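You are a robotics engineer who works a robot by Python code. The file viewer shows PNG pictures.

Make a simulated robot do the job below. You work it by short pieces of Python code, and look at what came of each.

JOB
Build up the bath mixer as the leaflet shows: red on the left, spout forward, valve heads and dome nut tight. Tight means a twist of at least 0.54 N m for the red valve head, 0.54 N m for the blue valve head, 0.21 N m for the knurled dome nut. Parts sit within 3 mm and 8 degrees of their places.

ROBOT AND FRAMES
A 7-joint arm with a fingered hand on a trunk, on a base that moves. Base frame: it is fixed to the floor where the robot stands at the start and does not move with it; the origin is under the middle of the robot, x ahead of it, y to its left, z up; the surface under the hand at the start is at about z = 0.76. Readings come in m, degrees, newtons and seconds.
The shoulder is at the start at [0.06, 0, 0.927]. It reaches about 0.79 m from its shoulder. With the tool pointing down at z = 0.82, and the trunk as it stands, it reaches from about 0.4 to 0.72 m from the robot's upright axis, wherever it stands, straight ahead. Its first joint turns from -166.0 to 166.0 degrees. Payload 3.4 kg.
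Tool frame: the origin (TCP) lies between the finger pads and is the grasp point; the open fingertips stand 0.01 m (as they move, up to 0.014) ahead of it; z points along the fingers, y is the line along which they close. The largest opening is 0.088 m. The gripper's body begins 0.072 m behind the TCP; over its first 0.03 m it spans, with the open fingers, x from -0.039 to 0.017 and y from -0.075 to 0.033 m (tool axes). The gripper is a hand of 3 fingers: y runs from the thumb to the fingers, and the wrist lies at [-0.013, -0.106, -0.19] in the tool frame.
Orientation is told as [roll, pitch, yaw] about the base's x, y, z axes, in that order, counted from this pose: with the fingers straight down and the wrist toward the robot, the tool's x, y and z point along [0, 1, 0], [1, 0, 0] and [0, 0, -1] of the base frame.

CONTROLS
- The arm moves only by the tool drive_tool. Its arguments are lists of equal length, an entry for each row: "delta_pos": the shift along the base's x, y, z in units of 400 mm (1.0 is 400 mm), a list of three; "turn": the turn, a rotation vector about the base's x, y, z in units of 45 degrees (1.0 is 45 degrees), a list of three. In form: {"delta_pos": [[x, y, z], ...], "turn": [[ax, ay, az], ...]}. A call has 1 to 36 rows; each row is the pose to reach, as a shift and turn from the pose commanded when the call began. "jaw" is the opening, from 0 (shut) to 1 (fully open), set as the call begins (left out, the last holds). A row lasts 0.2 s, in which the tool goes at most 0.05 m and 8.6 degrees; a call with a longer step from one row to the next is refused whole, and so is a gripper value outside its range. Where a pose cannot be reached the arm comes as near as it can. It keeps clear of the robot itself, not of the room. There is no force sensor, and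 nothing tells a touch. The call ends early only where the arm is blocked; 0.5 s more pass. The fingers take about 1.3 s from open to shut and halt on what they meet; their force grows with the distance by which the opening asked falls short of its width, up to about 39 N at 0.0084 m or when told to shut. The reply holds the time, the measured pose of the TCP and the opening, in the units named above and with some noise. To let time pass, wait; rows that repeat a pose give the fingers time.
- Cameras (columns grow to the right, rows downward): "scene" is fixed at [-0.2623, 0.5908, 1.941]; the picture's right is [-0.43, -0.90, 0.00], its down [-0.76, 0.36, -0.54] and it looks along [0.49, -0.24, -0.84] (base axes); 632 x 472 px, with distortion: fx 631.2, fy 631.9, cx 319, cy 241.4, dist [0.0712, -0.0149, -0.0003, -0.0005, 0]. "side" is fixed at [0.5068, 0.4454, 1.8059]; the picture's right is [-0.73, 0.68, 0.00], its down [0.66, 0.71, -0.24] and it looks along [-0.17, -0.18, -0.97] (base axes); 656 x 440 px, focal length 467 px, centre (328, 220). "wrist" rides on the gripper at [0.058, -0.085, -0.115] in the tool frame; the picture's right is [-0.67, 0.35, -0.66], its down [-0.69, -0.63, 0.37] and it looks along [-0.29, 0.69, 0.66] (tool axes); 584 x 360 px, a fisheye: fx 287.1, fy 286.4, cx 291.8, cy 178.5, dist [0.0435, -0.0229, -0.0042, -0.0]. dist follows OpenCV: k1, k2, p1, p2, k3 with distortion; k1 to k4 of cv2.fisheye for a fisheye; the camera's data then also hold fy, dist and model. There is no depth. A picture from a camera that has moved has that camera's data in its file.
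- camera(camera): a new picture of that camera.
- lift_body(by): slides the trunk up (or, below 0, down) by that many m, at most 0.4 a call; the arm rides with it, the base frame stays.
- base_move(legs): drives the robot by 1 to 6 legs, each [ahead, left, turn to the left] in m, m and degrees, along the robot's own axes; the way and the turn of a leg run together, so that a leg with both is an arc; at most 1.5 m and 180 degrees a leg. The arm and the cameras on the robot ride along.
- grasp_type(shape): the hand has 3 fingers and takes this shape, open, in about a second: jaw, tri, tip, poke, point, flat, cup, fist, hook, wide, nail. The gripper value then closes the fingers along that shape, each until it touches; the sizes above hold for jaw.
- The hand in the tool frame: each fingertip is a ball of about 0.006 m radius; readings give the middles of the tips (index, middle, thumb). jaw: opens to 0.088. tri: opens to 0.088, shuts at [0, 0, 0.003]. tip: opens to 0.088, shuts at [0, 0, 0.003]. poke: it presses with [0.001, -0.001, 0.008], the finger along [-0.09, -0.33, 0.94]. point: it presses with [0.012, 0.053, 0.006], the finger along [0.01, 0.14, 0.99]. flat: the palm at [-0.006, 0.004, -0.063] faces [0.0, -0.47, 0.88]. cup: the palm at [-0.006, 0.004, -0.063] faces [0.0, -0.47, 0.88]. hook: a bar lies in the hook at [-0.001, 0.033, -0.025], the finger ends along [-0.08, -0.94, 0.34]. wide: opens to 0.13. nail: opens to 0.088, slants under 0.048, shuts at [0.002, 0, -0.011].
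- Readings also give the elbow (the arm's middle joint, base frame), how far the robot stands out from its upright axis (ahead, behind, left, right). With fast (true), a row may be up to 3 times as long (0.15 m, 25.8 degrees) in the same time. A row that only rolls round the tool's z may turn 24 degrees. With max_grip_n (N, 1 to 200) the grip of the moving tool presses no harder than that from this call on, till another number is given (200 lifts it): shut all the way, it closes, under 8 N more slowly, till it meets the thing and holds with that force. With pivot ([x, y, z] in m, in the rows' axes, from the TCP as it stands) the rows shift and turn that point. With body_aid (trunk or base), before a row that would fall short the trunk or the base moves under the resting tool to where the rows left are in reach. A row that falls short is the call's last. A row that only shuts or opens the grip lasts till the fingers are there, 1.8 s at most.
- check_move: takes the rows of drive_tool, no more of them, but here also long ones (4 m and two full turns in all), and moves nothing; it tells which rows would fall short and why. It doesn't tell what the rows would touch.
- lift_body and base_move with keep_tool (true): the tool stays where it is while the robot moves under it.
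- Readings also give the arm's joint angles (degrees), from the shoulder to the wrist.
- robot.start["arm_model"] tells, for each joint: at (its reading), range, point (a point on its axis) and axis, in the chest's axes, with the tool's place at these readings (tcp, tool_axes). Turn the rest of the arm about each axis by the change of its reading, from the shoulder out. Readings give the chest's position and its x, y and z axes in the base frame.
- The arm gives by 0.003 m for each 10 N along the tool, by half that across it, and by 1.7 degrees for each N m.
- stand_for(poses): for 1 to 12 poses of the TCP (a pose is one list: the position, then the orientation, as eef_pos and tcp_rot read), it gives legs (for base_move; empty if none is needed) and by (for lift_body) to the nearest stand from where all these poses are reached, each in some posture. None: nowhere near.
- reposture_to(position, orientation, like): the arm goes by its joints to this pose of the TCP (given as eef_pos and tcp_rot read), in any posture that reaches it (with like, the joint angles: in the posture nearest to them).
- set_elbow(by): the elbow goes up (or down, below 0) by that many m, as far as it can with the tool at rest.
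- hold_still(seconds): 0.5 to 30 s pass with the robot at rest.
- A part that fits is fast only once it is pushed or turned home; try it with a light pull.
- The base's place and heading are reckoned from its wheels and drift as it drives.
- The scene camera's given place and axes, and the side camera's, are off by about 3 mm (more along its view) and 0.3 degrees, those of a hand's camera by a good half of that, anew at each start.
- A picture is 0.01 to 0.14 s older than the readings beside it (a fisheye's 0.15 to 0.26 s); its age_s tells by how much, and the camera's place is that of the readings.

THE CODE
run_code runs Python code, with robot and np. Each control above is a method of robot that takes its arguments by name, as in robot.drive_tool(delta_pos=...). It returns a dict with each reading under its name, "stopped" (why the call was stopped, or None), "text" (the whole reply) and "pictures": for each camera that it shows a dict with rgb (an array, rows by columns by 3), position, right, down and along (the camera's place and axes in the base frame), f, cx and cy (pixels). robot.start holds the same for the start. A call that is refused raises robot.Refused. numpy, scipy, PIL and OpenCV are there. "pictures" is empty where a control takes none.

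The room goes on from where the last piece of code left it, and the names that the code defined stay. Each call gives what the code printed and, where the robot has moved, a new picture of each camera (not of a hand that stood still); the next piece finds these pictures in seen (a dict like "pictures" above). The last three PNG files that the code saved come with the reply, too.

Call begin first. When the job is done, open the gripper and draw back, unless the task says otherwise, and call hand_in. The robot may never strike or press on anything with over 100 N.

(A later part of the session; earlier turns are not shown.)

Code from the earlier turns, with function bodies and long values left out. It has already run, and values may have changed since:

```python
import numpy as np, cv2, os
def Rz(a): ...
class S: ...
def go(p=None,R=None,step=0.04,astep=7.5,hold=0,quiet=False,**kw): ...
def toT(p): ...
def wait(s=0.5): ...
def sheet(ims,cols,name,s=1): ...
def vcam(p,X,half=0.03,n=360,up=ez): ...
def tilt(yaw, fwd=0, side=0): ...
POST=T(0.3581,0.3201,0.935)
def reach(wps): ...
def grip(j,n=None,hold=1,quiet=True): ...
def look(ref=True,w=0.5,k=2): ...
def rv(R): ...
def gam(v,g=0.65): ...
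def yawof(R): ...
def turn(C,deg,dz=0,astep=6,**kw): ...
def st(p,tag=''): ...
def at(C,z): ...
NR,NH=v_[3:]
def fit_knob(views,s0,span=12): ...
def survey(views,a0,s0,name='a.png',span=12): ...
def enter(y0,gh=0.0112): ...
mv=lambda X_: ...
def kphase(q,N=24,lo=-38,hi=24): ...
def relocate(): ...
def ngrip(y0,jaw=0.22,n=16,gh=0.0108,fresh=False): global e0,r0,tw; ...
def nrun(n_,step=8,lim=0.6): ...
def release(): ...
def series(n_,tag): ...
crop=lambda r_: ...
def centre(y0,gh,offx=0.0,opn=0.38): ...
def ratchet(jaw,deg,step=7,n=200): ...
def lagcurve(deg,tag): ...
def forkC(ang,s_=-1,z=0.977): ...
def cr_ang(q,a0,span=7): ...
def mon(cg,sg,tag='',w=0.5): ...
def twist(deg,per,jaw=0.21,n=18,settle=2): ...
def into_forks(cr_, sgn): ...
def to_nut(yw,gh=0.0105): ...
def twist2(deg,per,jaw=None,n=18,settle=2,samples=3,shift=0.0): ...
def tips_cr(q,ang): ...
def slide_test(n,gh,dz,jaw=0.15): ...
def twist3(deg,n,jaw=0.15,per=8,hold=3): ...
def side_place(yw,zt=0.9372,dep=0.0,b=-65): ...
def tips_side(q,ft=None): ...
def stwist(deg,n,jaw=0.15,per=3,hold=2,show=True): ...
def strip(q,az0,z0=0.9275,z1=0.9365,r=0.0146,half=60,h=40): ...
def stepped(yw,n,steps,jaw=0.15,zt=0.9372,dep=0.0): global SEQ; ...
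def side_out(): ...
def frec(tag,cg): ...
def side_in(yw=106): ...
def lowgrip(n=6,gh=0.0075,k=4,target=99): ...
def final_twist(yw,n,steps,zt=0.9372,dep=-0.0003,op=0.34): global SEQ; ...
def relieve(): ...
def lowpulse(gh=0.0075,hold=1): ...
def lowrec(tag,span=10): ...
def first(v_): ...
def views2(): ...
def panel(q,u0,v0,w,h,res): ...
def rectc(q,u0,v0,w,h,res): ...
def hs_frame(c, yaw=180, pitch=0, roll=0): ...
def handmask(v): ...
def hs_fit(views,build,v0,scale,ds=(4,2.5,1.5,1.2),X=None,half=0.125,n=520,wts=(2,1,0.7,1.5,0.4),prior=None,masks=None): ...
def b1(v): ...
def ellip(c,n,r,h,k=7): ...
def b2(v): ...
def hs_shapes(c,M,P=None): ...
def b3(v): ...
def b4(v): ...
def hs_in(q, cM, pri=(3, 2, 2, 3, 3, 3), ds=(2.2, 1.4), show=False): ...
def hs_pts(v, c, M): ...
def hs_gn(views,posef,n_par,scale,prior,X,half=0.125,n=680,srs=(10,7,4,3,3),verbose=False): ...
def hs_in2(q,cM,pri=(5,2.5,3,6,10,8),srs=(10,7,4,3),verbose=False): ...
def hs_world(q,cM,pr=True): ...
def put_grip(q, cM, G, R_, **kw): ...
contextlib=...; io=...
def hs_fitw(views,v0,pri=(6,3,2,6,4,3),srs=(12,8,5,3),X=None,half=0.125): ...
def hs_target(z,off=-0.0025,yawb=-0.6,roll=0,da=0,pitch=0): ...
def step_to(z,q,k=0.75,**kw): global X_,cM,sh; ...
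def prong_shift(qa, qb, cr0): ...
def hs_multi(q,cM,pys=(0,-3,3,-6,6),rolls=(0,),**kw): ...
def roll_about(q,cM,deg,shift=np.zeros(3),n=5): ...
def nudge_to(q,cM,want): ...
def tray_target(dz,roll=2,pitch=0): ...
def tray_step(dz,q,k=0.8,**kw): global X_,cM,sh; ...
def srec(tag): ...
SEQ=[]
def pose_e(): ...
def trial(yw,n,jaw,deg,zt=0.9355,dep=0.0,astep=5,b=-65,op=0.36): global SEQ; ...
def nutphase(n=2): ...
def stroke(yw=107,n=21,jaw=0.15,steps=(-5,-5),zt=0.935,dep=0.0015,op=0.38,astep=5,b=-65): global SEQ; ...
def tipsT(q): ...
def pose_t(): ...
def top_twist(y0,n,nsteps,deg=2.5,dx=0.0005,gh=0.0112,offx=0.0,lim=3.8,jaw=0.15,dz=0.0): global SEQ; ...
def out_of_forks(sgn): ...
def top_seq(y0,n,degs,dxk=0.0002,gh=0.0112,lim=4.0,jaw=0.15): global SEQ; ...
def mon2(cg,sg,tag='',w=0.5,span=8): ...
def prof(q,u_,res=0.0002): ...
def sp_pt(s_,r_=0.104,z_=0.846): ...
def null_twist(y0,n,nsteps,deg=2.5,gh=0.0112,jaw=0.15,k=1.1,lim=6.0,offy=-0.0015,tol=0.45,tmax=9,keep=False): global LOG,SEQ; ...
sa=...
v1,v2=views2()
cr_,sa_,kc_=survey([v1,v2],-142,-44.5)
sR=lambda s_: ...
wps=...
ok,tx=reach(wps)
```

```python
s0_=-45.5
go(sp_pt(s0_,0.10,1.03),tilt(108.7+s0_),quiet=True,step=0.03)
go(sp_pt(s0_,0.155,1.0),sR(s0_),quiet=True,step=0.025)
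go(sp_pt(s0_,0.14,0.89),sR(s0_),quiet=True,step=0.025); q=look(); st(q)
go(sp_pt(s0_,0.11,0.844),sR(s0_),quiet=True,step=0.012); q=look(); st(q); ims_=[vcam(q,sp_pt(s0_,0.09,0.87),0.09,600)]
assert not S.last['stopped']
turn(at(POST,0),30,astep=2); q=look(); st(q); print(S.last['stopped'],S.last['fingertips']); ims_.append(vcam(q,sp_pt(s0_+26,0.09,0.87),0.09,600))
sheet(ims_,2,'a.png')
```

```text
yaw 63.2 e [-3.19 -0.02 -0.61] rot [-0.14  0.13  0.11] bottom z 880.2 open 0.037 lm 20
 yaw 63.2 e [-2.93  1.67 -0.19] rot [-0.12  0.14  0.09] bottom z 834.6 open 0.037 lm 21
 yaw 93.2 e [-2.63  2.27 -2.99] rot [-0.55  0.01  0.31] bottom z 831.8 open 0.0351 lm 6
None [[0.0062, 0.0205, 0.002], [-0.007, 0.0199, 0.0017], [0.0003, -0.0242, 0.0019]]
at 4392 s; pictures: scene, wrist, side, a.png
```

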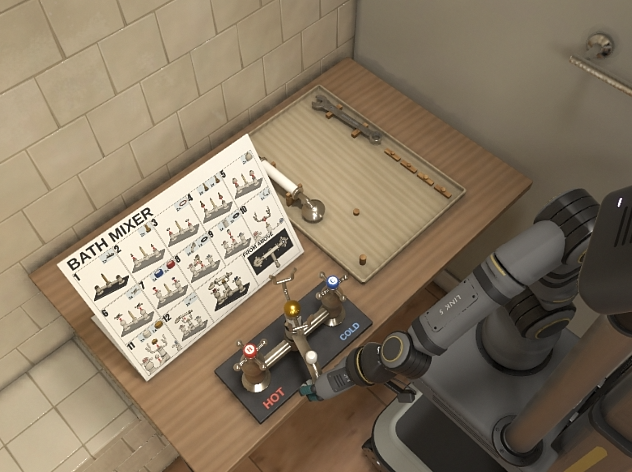

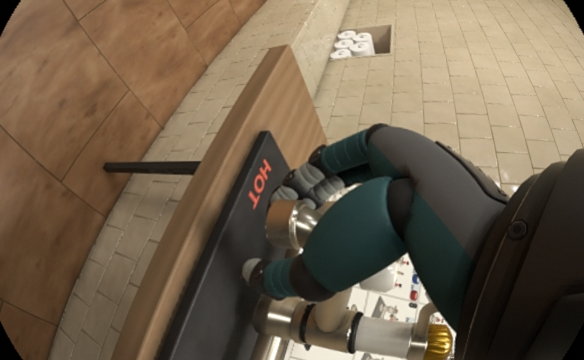

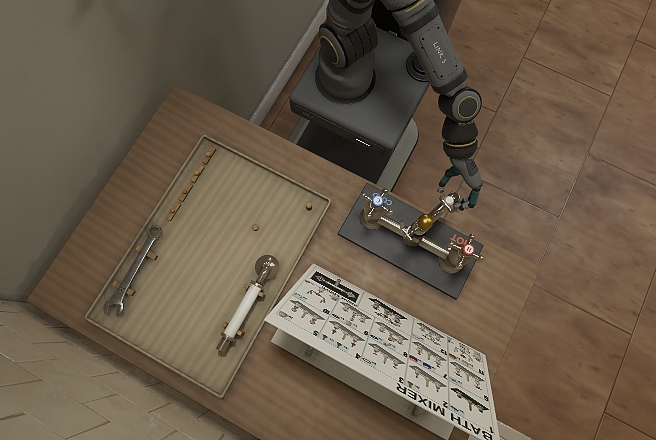

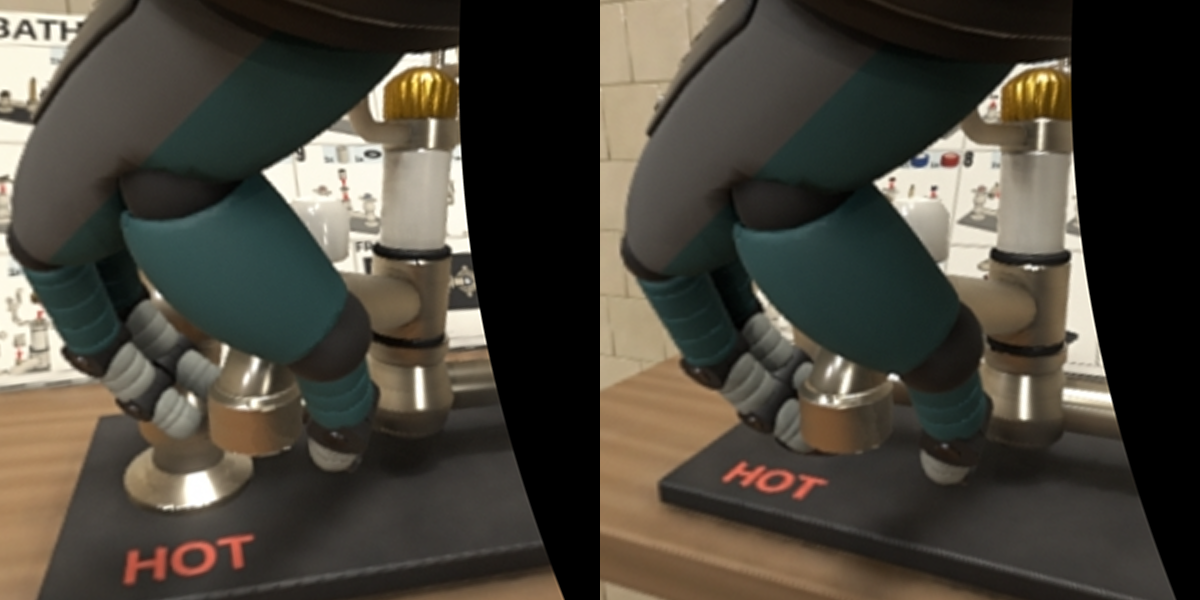

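```python
turn(at(POST,0),57,astep=3); q=look(); st(q); print(S.last['stopped'],S.last['fingertips'])
if not S.last['stopped']:
    turn(at(POST,0),-3,astep=2); s1_=s0_+30+57-3
    go(sp_pt(s1_,0.14,0.89),S.R,quiet=True,step=0.015); go(sp_pt(s1_,0.15,1.03),S.R,quiet=True,step=0.03)
    go(sp_pt(0,0.10,1.04),tilt(90),quiet=True,step=0.03)
    v1,v2=views2(); survey([v1,v2],-57,39,span=12)
```

```text
yaw 150.2 e [-3.86  0.92 -1.35] rot [-0.22 -0.41  0.22] bottom z 833.5 open 0.0364 lm 9
None [[0.006, 0.0236, 0.0031], [-0.007, 0.0223, 0.0033], [0.0003, -0.0242, 0.0019]]
cradle ang -60.8 lean a 0.7 l 0.4 score 0.38
spout ang 35.2 r 80.0 knob z 882.7 score 0.59
at 4409 s; pictures: scene, wrist, side, a.png
```

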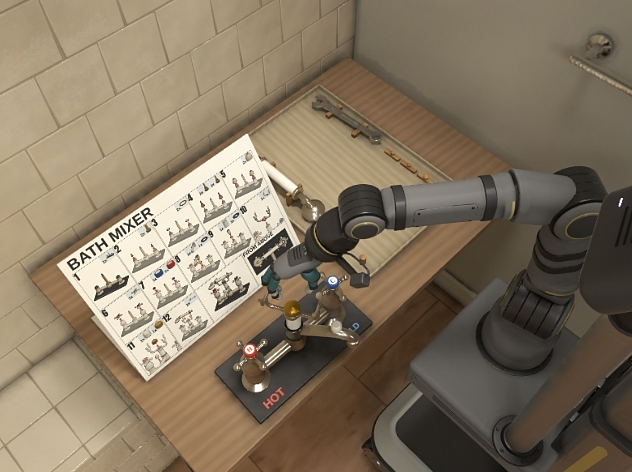

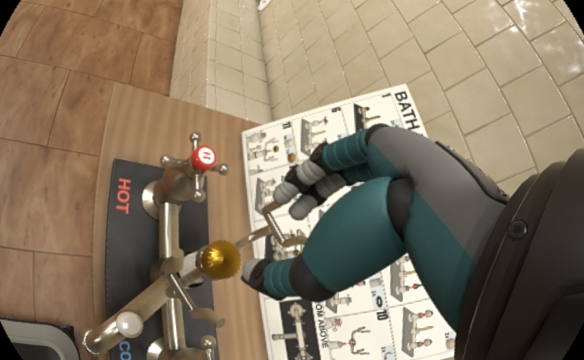

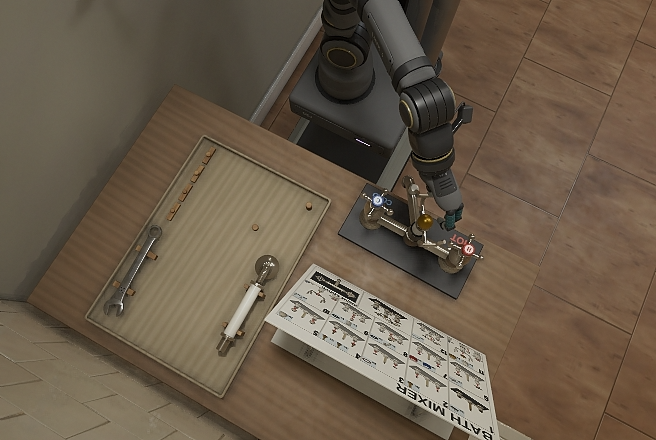

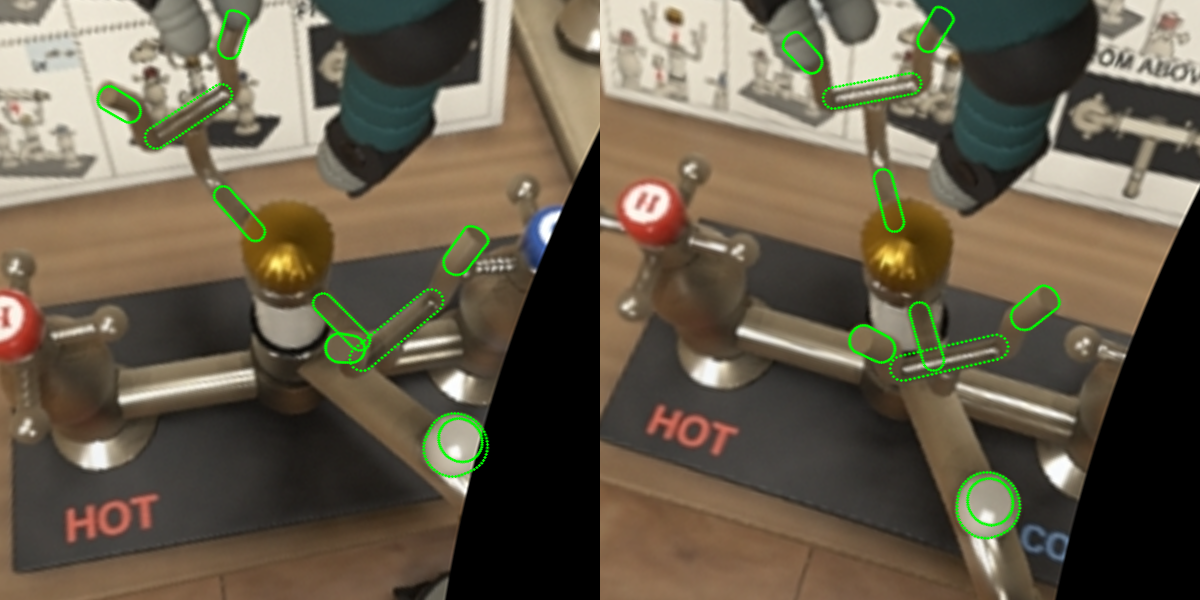

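```python
q,ca,sa=into_forks(-60.8,-1)
def spout_side(g_,span=8):
    with contextlib.redirect_stdout(io.StringIO()):
        return fit_knob([S.pic],g_,span)[0]
for k_ in range(4):
    turn(at(POST,0),-7.19,astep=0.2)
    q,ca,sa=mon2(yawof(S.R)-104,sa-3,'%d'%k_,span=6)
    if S.last['stopped']: break
```

```text
in yaw 47.9 lag 0.05 (read 0.11 -> 0.11) tilt [-0.02  0.14] e [-0.1  0.1 -0.8] | cradle -60.0 (0.46) spout 34.3 phase -6.2 (0.014) | tips x [ 6.5 -6.7  0.8] y [ 48.5  48.1 -48.4]
off yaw 44.3 lag 0.22 (read 0.21 -> 0.21) tilt [0.07 0.04] e [ 0.4  0.5 -1.5] | cradle -62.5 (0.46) spout 35.2 phase -4.8 (0.012) | tips x [ 6.5 -6.7  0.8] y [ 48.5  48.1 -48.4]
0 yaw 37.1 lag 0.08 lm 103 | cradle -69.4 (0.46) spout 29.6 phase 3.3 (0.012) | tips x [ 6.5 -6.7  0.8] 
1 yaw 29.9 lag 0.30 lm 109 | cradle -75.8 (0.42) spout 24.5 phase -2.3 (0.014) | tips x [ 6.5 -6.7 -0.6] 
2 yaw 22.7 lag 0.36 lm 114 | cradle -83.5 (0.43) spout 18.1 phase 6.8 (0.016) | tips x [ 6.5 -6.7 -0.1] 
3 yaw 15.5 lag 0.22 lm 119 | cradle -89.7 (0.44) spout 11.5 phase -0.1 (0.013) | tips x [ 6.5 -6.7 -0.4] 
at 4448 s; pictures: scene, wrist, side
```

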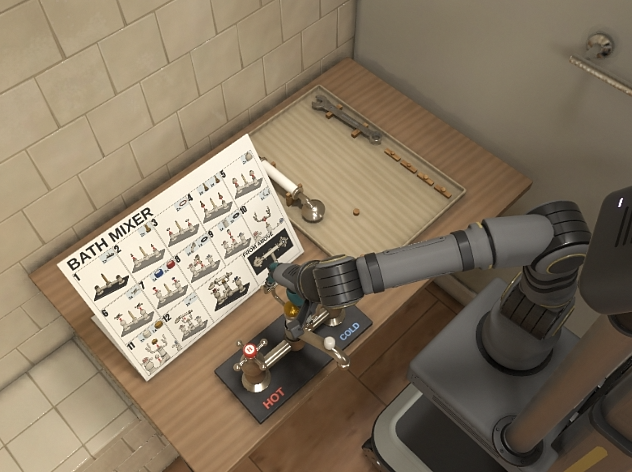

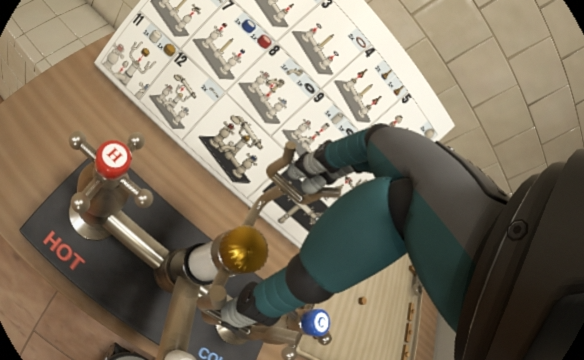

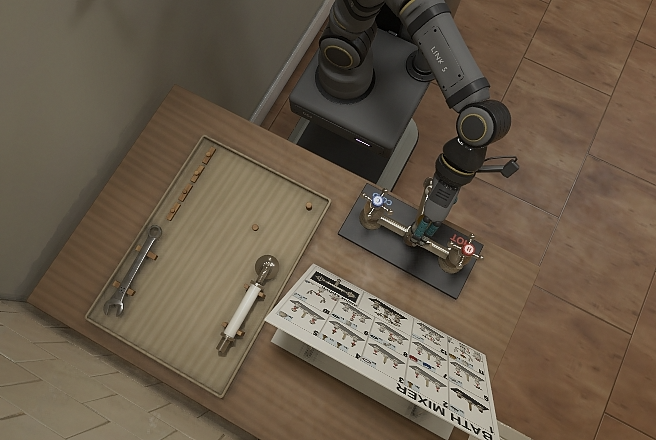

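```python
go(S.p+S.R@np.array([0.0035,0,0]),S.R,quiet=True); q,ca,sa=mon2(ca,sa,'thumb side',span=4)
for k_ in range(2):
    turn(at(POST,0),-3.59,astep=0.1); q,ca,sa=mon2(ca-3.5,sa-2,'%d'%k_,span=5); print('   e',(S.R.T@(q['tool'][0]-S.p)*1000).round(1))
go(S.p+S.R@np.array([-0.0065,0,0]),tilt(yawof(S.R)+2),quiet=True,step=0.001); q,ca,sa=mon2(ca,sa,'finger side',span=4)
for k_ in range(2):
    turn(at(POST,0),-3.59,astep=0.1); q,ca,sa=mon2(ca-3.5,sa-2,'%d'%k_,span=5); print('   e',(S.R.T@(q['tool'][0]-S.p)*1000).round(1))
```

```text
thumb side yaw 15.5 lag 0.17 lm 120 | cradle -89.2 (0.43) spout 11.2 phase 0.3 (0.011) | tips x [ 6.1 -6.7 -1.1] 
0 yaw 11.9 lag 0.28 lm 123 | cradle -92.2 (0.45) spout 8.0 phase -0.3 (0.011) | tips x [ 6.1 -6.7 -2. ] 
   e [-0.5 -0.4 -1.1]
1 yaw 8.4 lag 0.31 lm 124 | cradle -96.0 (0.47) spout 4.6 phase -0.6 (0.012) | tips x [ 6.  -6.7 -2. ] 
   e [ 0.  -1.  -0.7]
finger side yaw 10.4 lag 0.05 lm 124 | cradle -97.5 (0.49) spout 2.8 phase -1.1 (0.017) | tips x [ 7.3 -6.7  0.4] 
0 yaw 6.8 lag 0.33 lm 127 | cradle -100.2 (0.52) spout 0.7 phase -2.4 (0.012) | tips x [ 7.3 -6.7  0.4] 
   e [ 0.9 -1.3 -0.8]
1 yaw 3.2 lag 0.18 lm 128 | cradle -104.0 (0.45) spout 0.7 phase -4.0 (0.016) | tips x [ 7.3 -6.7  0.4] 
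   e [ 1.  -0.4 -0.8]
at 4485 s; pictures: scene, wrist, side
```

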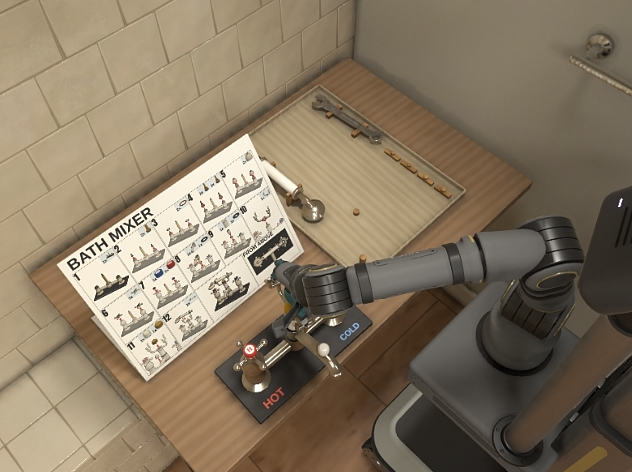

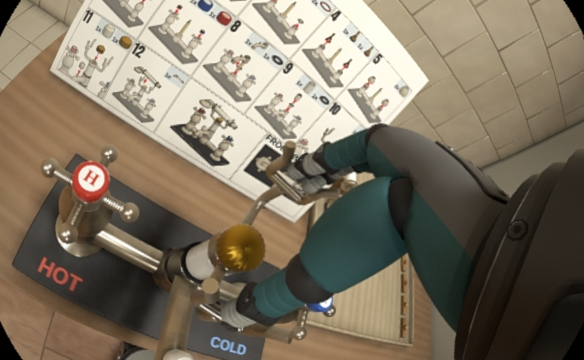

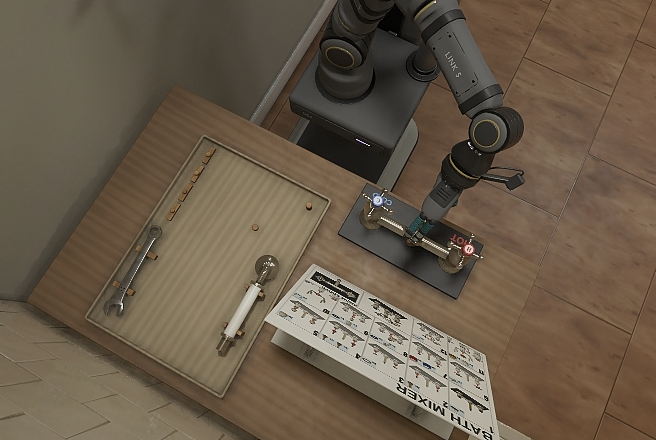

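```python
for k_ in range(3):
    turn(at(POST,0),-7.19,astep=0.2); q,ca,sa=mon2(ca-7,sa-2,'%d'%k_,span=7); print('   e',(S.R.T@(q['tool'][0]-S.p)*1000).round(1))
```

```text
0 yaw -4.0 lag 0.34 lm 130 | cradle -111.2 (0.43) spout -6.6 phase 4.1 (0.019) | tips x [ 7.3 -6.7  0.4] 
   e [ 0.9 -1.6 -0.1]
1 yaw -11.2 lag 0.16 lm 122 | cradle -117.0 (0.47) spout -13.9 phase -1.7 (0.018) | tips x [ 7.3 -6.7  0.4] 
   e [ 1.3 -1.9 -0.4]
2 yaw -18.4 lag 0.32 lm 111 | cradle -123.7 (0.43) spout -21.1 phase 7.0 (0.017) | tips x [ 7.3 -6.7  0.4] 
   e [ 1.1 -1.2 -1.5]
at 4509 s; pictures: scene, wrist, side
```

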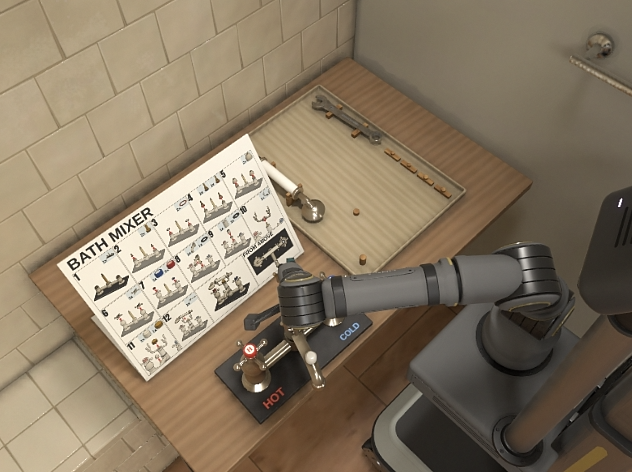

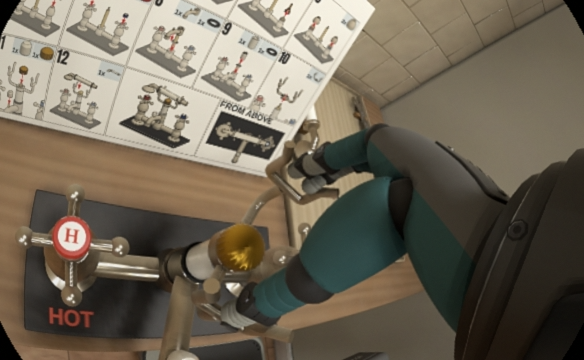

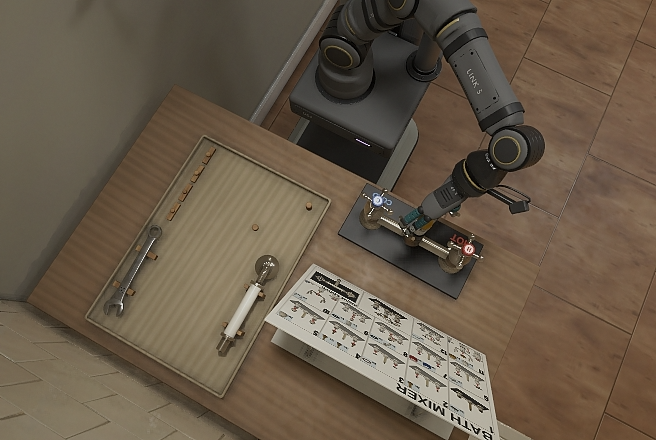

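```python
out_of_forks(-1)
go(at(POST,1.02),tilt(15),quiet=True)
v1,v2=views2(); cr_,sa_,kc_=survey([v1,v2],-124,-21)
S.cra=cr_[0]
q=enter(85,0.0125); print(kphase(q)[:2]); sheet([vcam(q,at(POST,0.94),0.075,600)],1,'b.png')
```

```text
cradle ang -124.2 lean a 0.2 l -0.8 score 0.40
spout ang -19.8 r 80.6 knob z 882.5 score 0.83
open: nut z 926.89 x 0.1 s 0.49
(np.float64(5.395519489009558), np.float64(0.040634451186388185))
at 4522 s; pictures: scene, wrist, side, a.png, b.png
```

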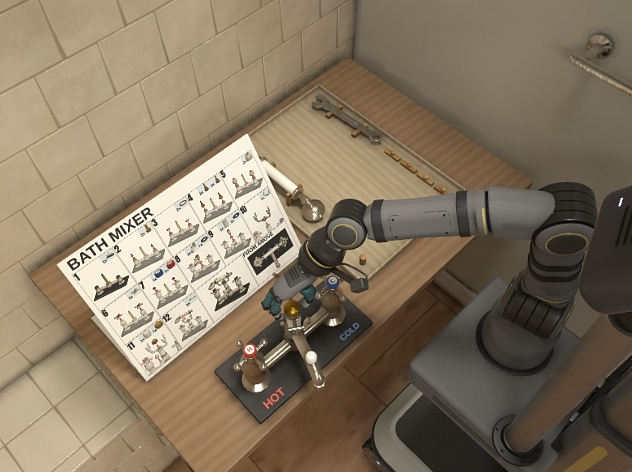

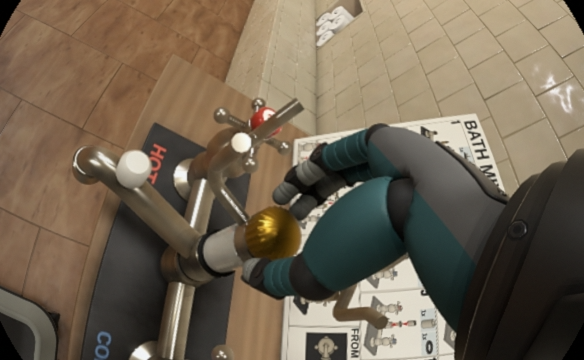

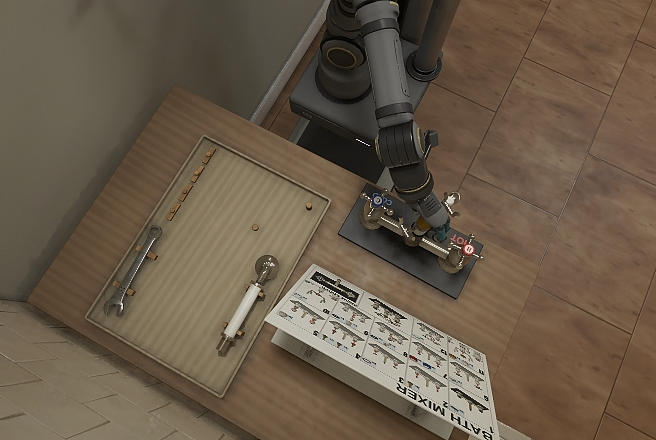

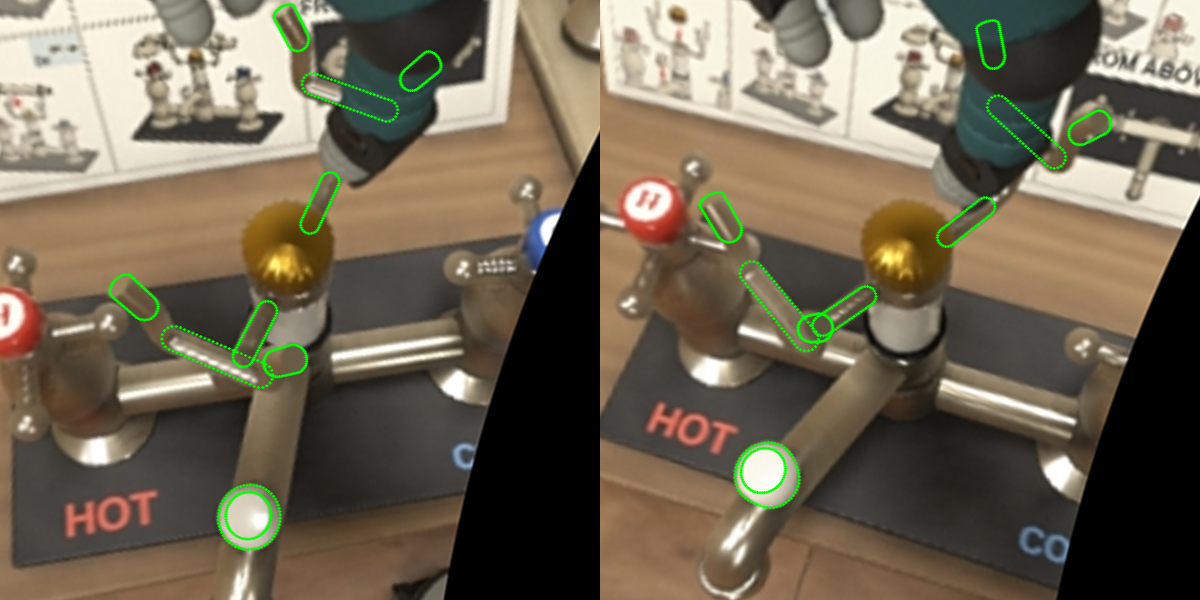

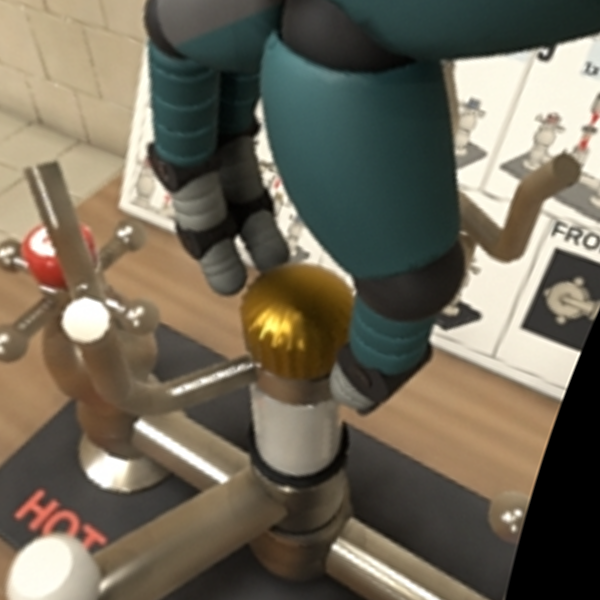

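```python
def drag(y0,steps,n=26,gh=0.0112,w=2.5,sx=0.00008,lim=4.5):
    centre(y0,gh,0.0); go(S.p+S.R[:,1]*-0.0018,S.R,quiet=True)
    q0_,e0=pose_t(); c_=at(POST,0)
    def rep(tag):
        q_,e_=pose_t(); d_=e_-e0; ft=np.array(S.last['fingertips'])*1000; nu=q_['tool'][1].T@(at(POST,S.nz)-q_['tool'][0])*1000
        S.cra=cr_ang(q_,S.cra-1,4)[0]
        with contextlib.redirect_stdout(io.StringIO()): S.sa=fit_knob([q_],S.sa,4)[0]
        print('%6s lag %.2f e %s nut %s open %.1f tips x %s z %s | phase %.1f cr %.1f spout %.1f'%(tag,d_[0],d_[1:].round(1),nu.round(1),S.last['opening']*1000,ft[:,0].round(1),ft[:,2].round(1),kphase(q_)[0],S.cra,S.sa)); return d_,ft
    grip(0.15,n=n,hold=3); d_,ft=rep('closed'); tot=0
    for dg in steps:
        Q=Rz(-dg); sh=np.array([d_[1],d_[2],0])*1e-3*(0.8 if np.hypot(d_[1],d_[2])>0.5 else 0)
        go(c_+Q@(S.p-c_)+Q@S.R@(sh+np.array([sx*dg*(tot<12),0,0])),Q@S.R,astep=2,quiet=True); tot+=dg
        if w: wait(w)
        d_,ft=rep('%.0f'%-tot)
        if abs(ft[2][0])>lim or np.hypot(d_[1],d_[2])>2.5 or S.last['opening']<0.0185: print('stop'); break
    grip(0.40,hold=2); d3,_=rep('open'); print('   spring-back %.2f N m'%((d_[0]-d3[0])/1.7))
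drag(85,[10,4,4,4,4,0])
```

```text
phase 6.0 (0.044) nut z 927.0 x 0.2 post in tool [-0.1 -0.3 11.4]
closed lag -0.10 e [-0.2 -0.3  0.3] nut [ 0.4  2.1 10.6] open 22.6 tips x [ 8.1 -7.   1.7] z [3.2 3.2 1.6] | phase 6.2 cr -125.9 spout -19.4
   -10 lag 0.66 e [-0.5  0.1  0. ] nut [-0.1  1.7 10.9] open 21.3 tips x [ 8.3 -7.6 -0.6] z [2.6 3.5 1.6] | phase 5.2 cr -130.9 spout -19.8
   -14 lag 0.51 e [-0.5 -0.4  0.2] nut [-0.3  2.2 10.7] open 21.7 tips x [ 8.3 -6.9  1.7] z [2.6 3.5 2.2] | phase 3.3 cr -135.9 spout -19.6
   -18 lag 0.09 e [ 3.4  4.8 -1.2] nut [-3.8 -2.7 12.1] open 12.8 tips x [ 5.8 -7.5 11.8] z [ 3.7  3.8 -6.9] | phase 5.4 cr -136.2 spout -19.3
stop
  open lag 0.07 e [ 0.1 -0.6  0.2] nut [-0.5  2.8 10.7] open 36.0 tips x [ 6.8 -7.6 -1.6] z [4.1 3.3 3.1] | phase 5.0 cr -135.7 spout -19.5
   spring-back 0.01 N m
at 4543 s; pictures: scene, wrist, side
```

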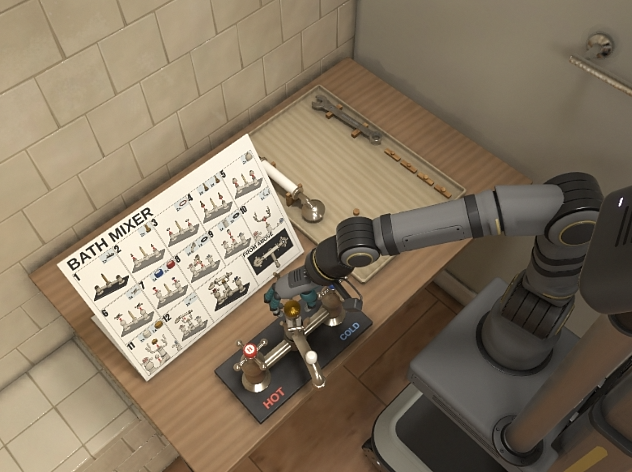

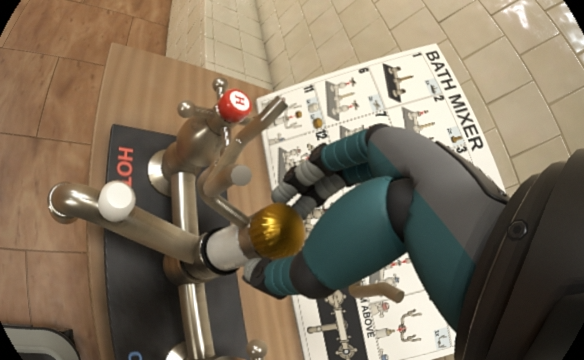

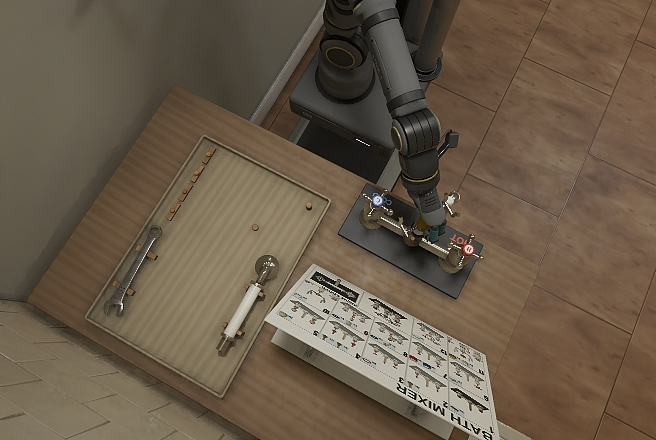

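```python
go(at(POST,0.975),S.R,step=0.02,quiet=True); go(at(POST,1.018),S.R,step=0.02,quiet=True)
qs_=relocate()
cr_,sa_,kc_=survey(qs_[:2],-131,-19.5)
```

```text
view 93 plate marks 18
view 40 plate marks 16
view 124 plate marks 17
shift a,l mm [ 0.04 -0.16] rot 0.01 med res 0.28
post [0.3434 0.3214 0.935 ] from start [-14.7   1.3   0. ] MA -1.48
cradle ang -127.5 lean a -3.4 l 1.4 score 0.39
spout ang -19.7 r 80.5 knob z 883.0 score 0.83
at 4551 s; pictures: scene, wrist, side, a.png
```

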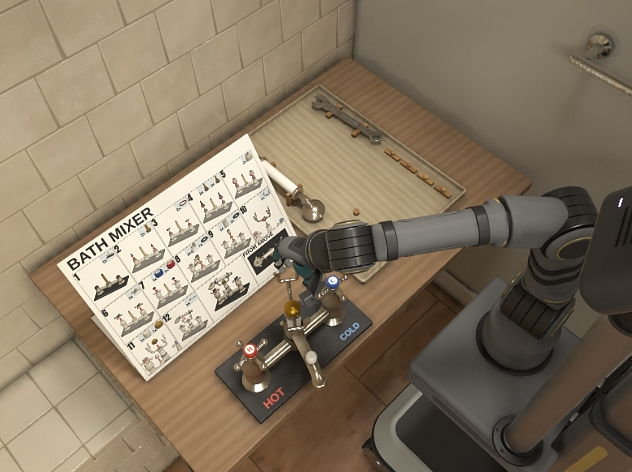

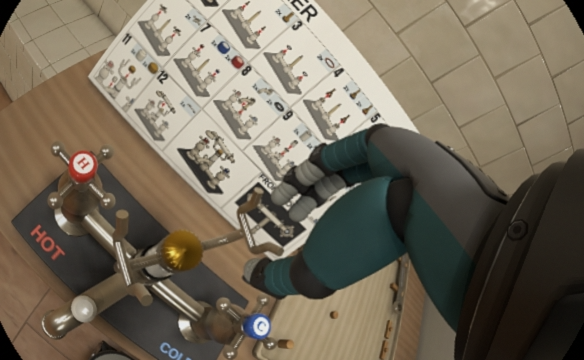

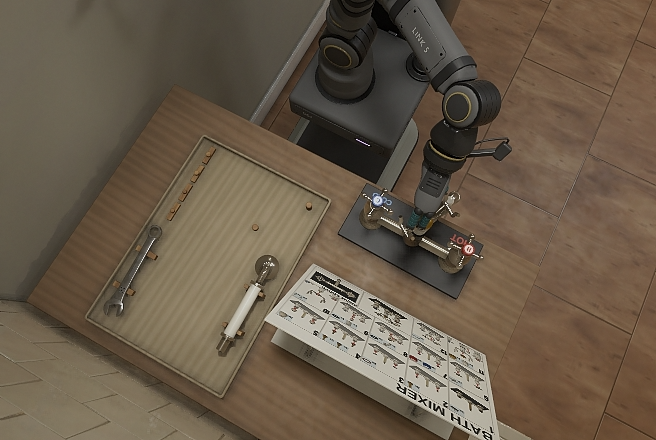

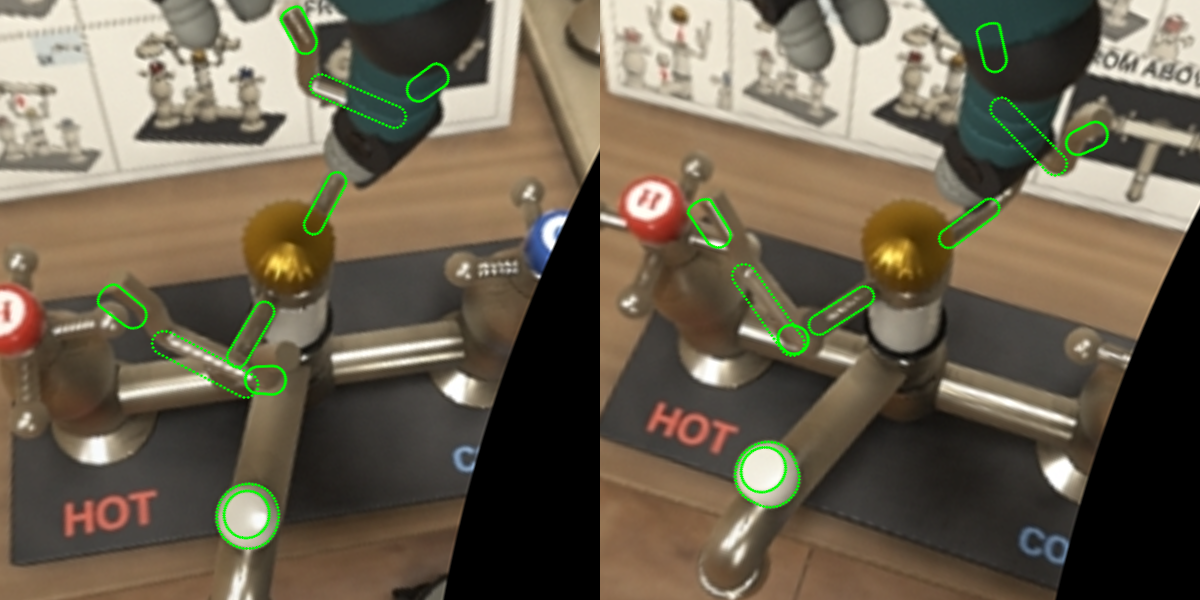

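```python
Vw=[]
for s_,r_,z_,sd,dy in [(-20,0.16,0.87,-30,0),(15,0.15,0.87,-30,-20),(-45,0.17,0.87,-30,10)]:
    R_=tilt(108.7+s_+dy,0,sd); P_=sp_pt(s_,r_,z_)
    ok,tx=reach([(sp_pt(s_,r_,1.0),R_),(P_,R_)]); print(ok)
    if not ok: continue
    go(sp_pt(s_,r_,1.02),R_,quiet=True,step=0.03); go(P_,R_,quiet=True,step=0.03); q=look(k=4,w=0.7); print(q['nlm'],toT(q['position'])); Vw.append(q)
    go(sp_pt(s_,r_,1.02),R_,quiet=True,step=0.03)
sheet([vcam(q,at(POST,0.875),0.075,620) for q in Vw],3,'a.png')
```

```text
True
14 [0.0649 0.3335 0.9367]
False
True
42 [0.0873 0.433  0.9352]
at 4562 s; pictures: scene, wrist, side, a.png
```

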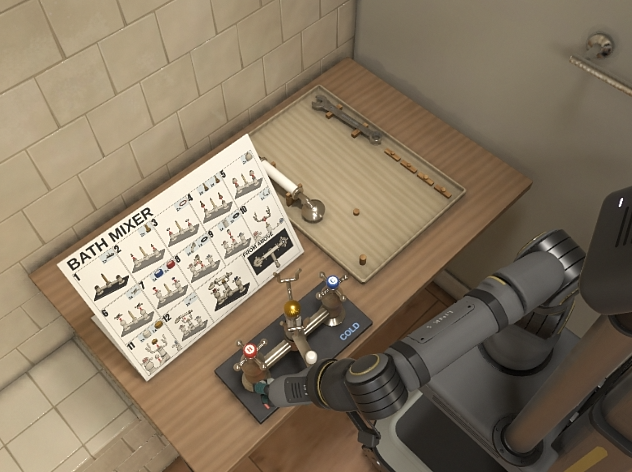

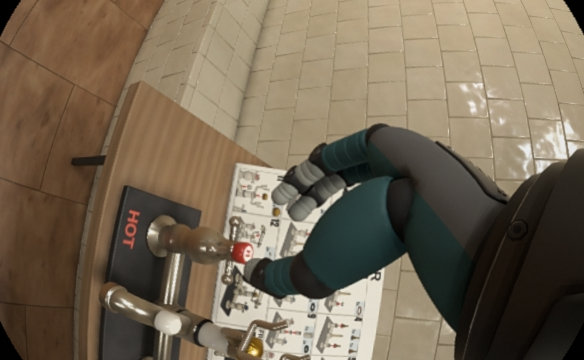

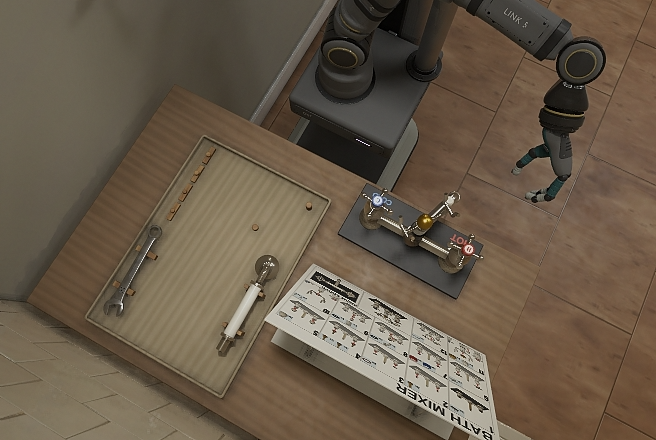

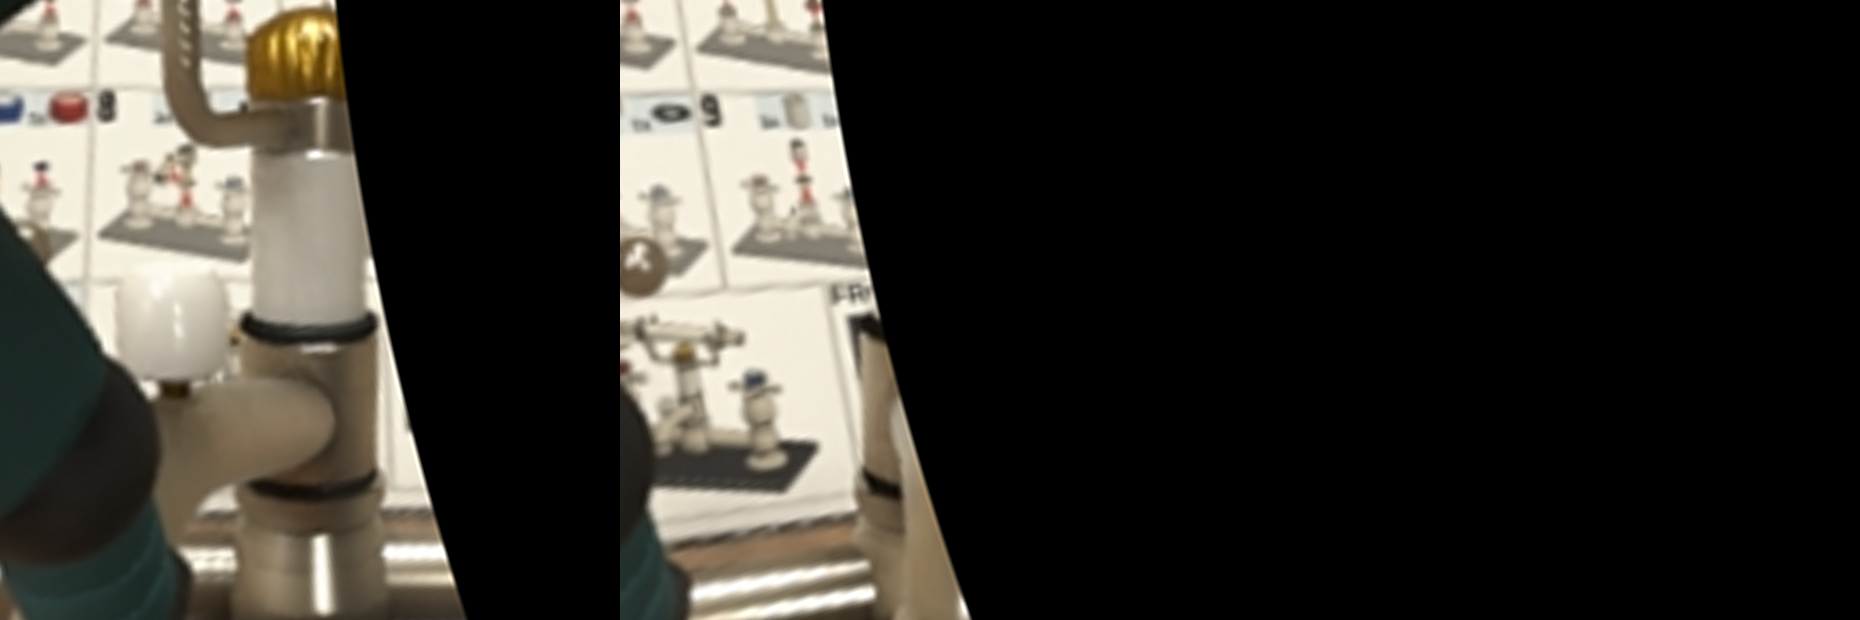

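```python
go(sp_pt(-30,0.08,1.04),tilt(60),quiet=True,step=0.03)
go(at(POST,1.02),tilt(10),quiet=True)
S.sa=-19.7
q,ca,sa=into_forks(-124.8,-1)
for k_ in range(4):
    turn(at(POST,0),-3,astep=0.5); q,ca,sa=mon2(ca-3,sa-2,'%d'%k_,span=5)
```

```text
in yaw -16.1 lag -0.06 (read 0.02 -> 0.01) tilt [-0.11  0.17] e [ 0.1  1.  -0.5] | cradle -123.8 (0.45) spout -20.1 phase 6.9 (0.019) | tips x [ 7.5 -7.1 -0.2] y [ 48.3  48.6 -48.5]
off yaw -19.7 lag -0.00 (read 0.11 -> 0.11) tilt [-0.14  0.15] e [ 0.8  0.2 -1.5] | cradle -123.3 (0.42) spout -19.6 phase 7.5 (0.015) | tips x [ 7.5 -7.1 -1.5] y [ 48.3  48.6 -47.3]
0 yaw -22.7 lag 0.16 lm 100 | cradle -125.6 (0.42) spout -22.5 phase 5.4 (0.019) | tips x [ 7.5 -7.1 -1.5] 
1 yaw -25.7 lag -0.04 lm 93 | cradle -128.8 (0.42) spout -24.2 phase 1.9 (0.016) | tips x [ 7.5 -7.1  0.6] 
2 yaw -28.7 lag -0.11 lm 89 | cradle -131.6 (0.43) spout -27.1 phase -0.2 (0.021) | tips x [ 7.5 -7.1 -1.6] 
3 yaw -31.7 lag -0.06 lm 84 | cradle -134.8 (0.46) spout -29.2 phase -3.7 (0.023) | tips x [ 7.5 -7.1 -0.3]
at 4581 s; pictures: scene, wrist, side
```

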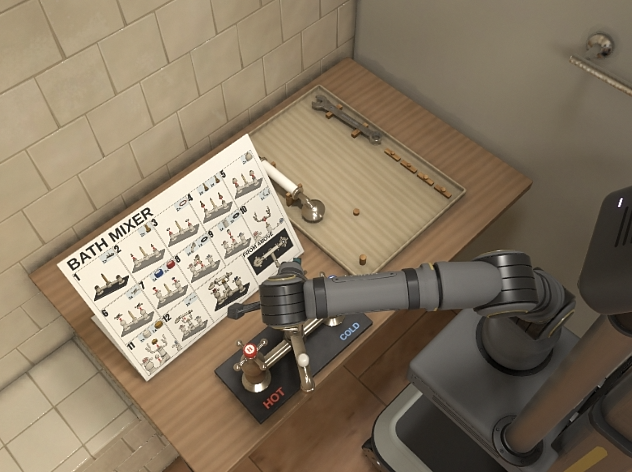

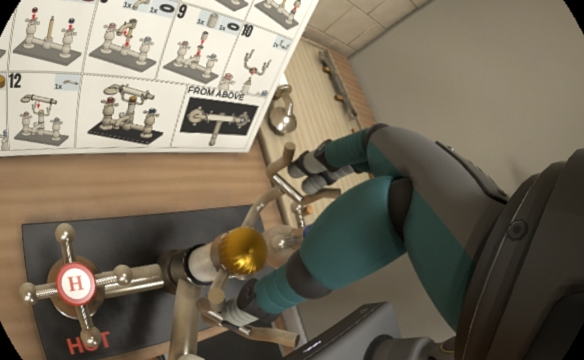

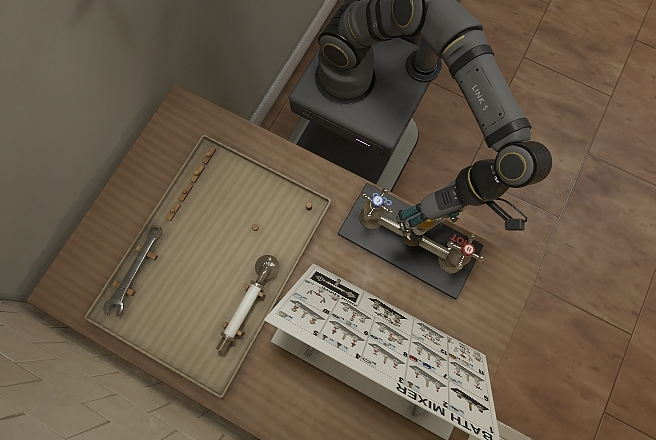

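```python
import types
fs=[(k_,v_) for k_,v_ in list(globals().items()) if isinstance(v_,types.FunctionType)]
names=[k_ for k_,_ in fs]; i0=names.index('nutz2') if 'nutz2' in names else 0
print(names[max(0,i0-25):])
```

```text
['gl', 'cr_pts', 'vproj', 'cr_fit', 'crL', 'crnow', 'assigned', 'guard', '_rr', 'knobL', 'lower_to', 'knH', 'fitkn', 'pinM', 'align', 'along', 'knW', 'loadp', 'stack', 'fitknW', 'nutW', 'nutH', 'fitnut', 'nutz', 'stn', 'nutz2', 'nunwind', 'nstroke', 'elbT', 'cr_world', 'spline', 'cr_frame', 'cr_caps', 'fit_cradle', 'fit_knob', 'survey', 'enter', 'track', 'cyc', 'swing', 'to_knob', 'kang', 'stt', 'plate_pose', 'mv', 'move_mixer', 'twist', 'crguess', 'nut_grip', 'quick_twist', 'unwrap', 'kphase', 'cyc2', 'strip', 'relocate', 'safe_open', 'ngrip', 'nrun', 'release', 'series', 'centre', 'ratchet', 'lagcurve', 'forkC', 'mon', 'cr_ang', 'into_forks', 'to_nut', 'twist2', 'tips_cr', 'slide_test', 'twist3', 'side_place', 'tips_side', 'stwist', 'srec', 'stepped', 'side_out', 'frec', 'side_in', 'lowgrip', 'final_twist', 'relieve', 'lowpulse', 'lowrec', 'first', 'views2', 'panel', 'rectc', 'hs_frame', 'hs_shapes', 'handmask', 'hs_fit', 'b1', 'ellip', 'b2', 'b3', 'b4', 'hs_in', 'hs_pts', 'hs_gn', 'hs_in2', 'hs_world', 'put_grip', 'hs_fitw', 'hs_target', 'step_to', 'prong_shift', 'hs_multi', 'roll_about', 'nudge_to', 'tray_target', 'tray_step', 'pose_e', 'trial', 'nutphase', 'tipsT', 'pose_t', 'top_twist', 'out_of_forks', 'top_seq', 'mon2', 'prof', 'sp_pt', 'sR', 'null_twist', 'spout_side', 'drag']
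at 4581 s; pictures: none, as the robot has not moved
```

```python
Ra=SEQ[0]['tool'][1]
for q_,lg in zip(SEQ[1:],LOG):
    R_=q_['tool'][1]; y_=yawof(R_); d_=rv(R_@tilt(y_).T); dT=tilt(y_).T@d_
    print(lg[0],'yaw %.2f'%y_,'tilt in tool axes',dT.round(2),'z %.2f'%(q_['tool'][0][2]*1000),'tips z',lg[2][:,2].round(1))
sheet([gam(vcam(q_,at(POST,0.935),0.03,600)) if False else vcam(q_,at(POST,0.935),0.03,600) for q_ in (SEQ[1],SEQ[3],SEQ[-1])],3,'a.png')
print(NR,NH)
```

```text
free yaw 19.78 tilt in tool axes [ 0.09 -0.18 -0.  ] z 937.49 tips z [2.9 3.4 1.3]
closed yaw 19.88 tilt in tool axes [ 0.09 -0.15 -0.  ] z 937.35 tips z [2.4 2.9 1.8]
null yaw 19.90 tilt in tool axes [ 0.02 -0.17 -0.  ] z 937.36 tips z [2.4 2.9 1.8]
-5.0 yaw 14.96 tilt in tool axes [-0.07 -0.01  0.  ] z 937.52 tips z [2.9 2.9 1.8]
null yaw 14.95 tilt in tool axes [-0.08 -0.01  0.  ] z 937.49 tips z [3.4 2.9 1.8]
-10.0 yaw 10.11 tilt in tool axes [-0.15  0.06 -0.  ] z 937.37 tips z [3.3 3.1 2.4]
null yaw 10.15 tilt in tool axes [-0.13  0.03 -0.  ] z 937.40 tips z [3.3 3.1 1.5]
-15.0 yaw 5.15 tilt in tool axes [0.11 0.15 0.  ] z 937.56 tips z [2.3 3.1 1.5]
0.01481939116701904 0.011159044064260723
at 4581 s; pictures: a.png
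```

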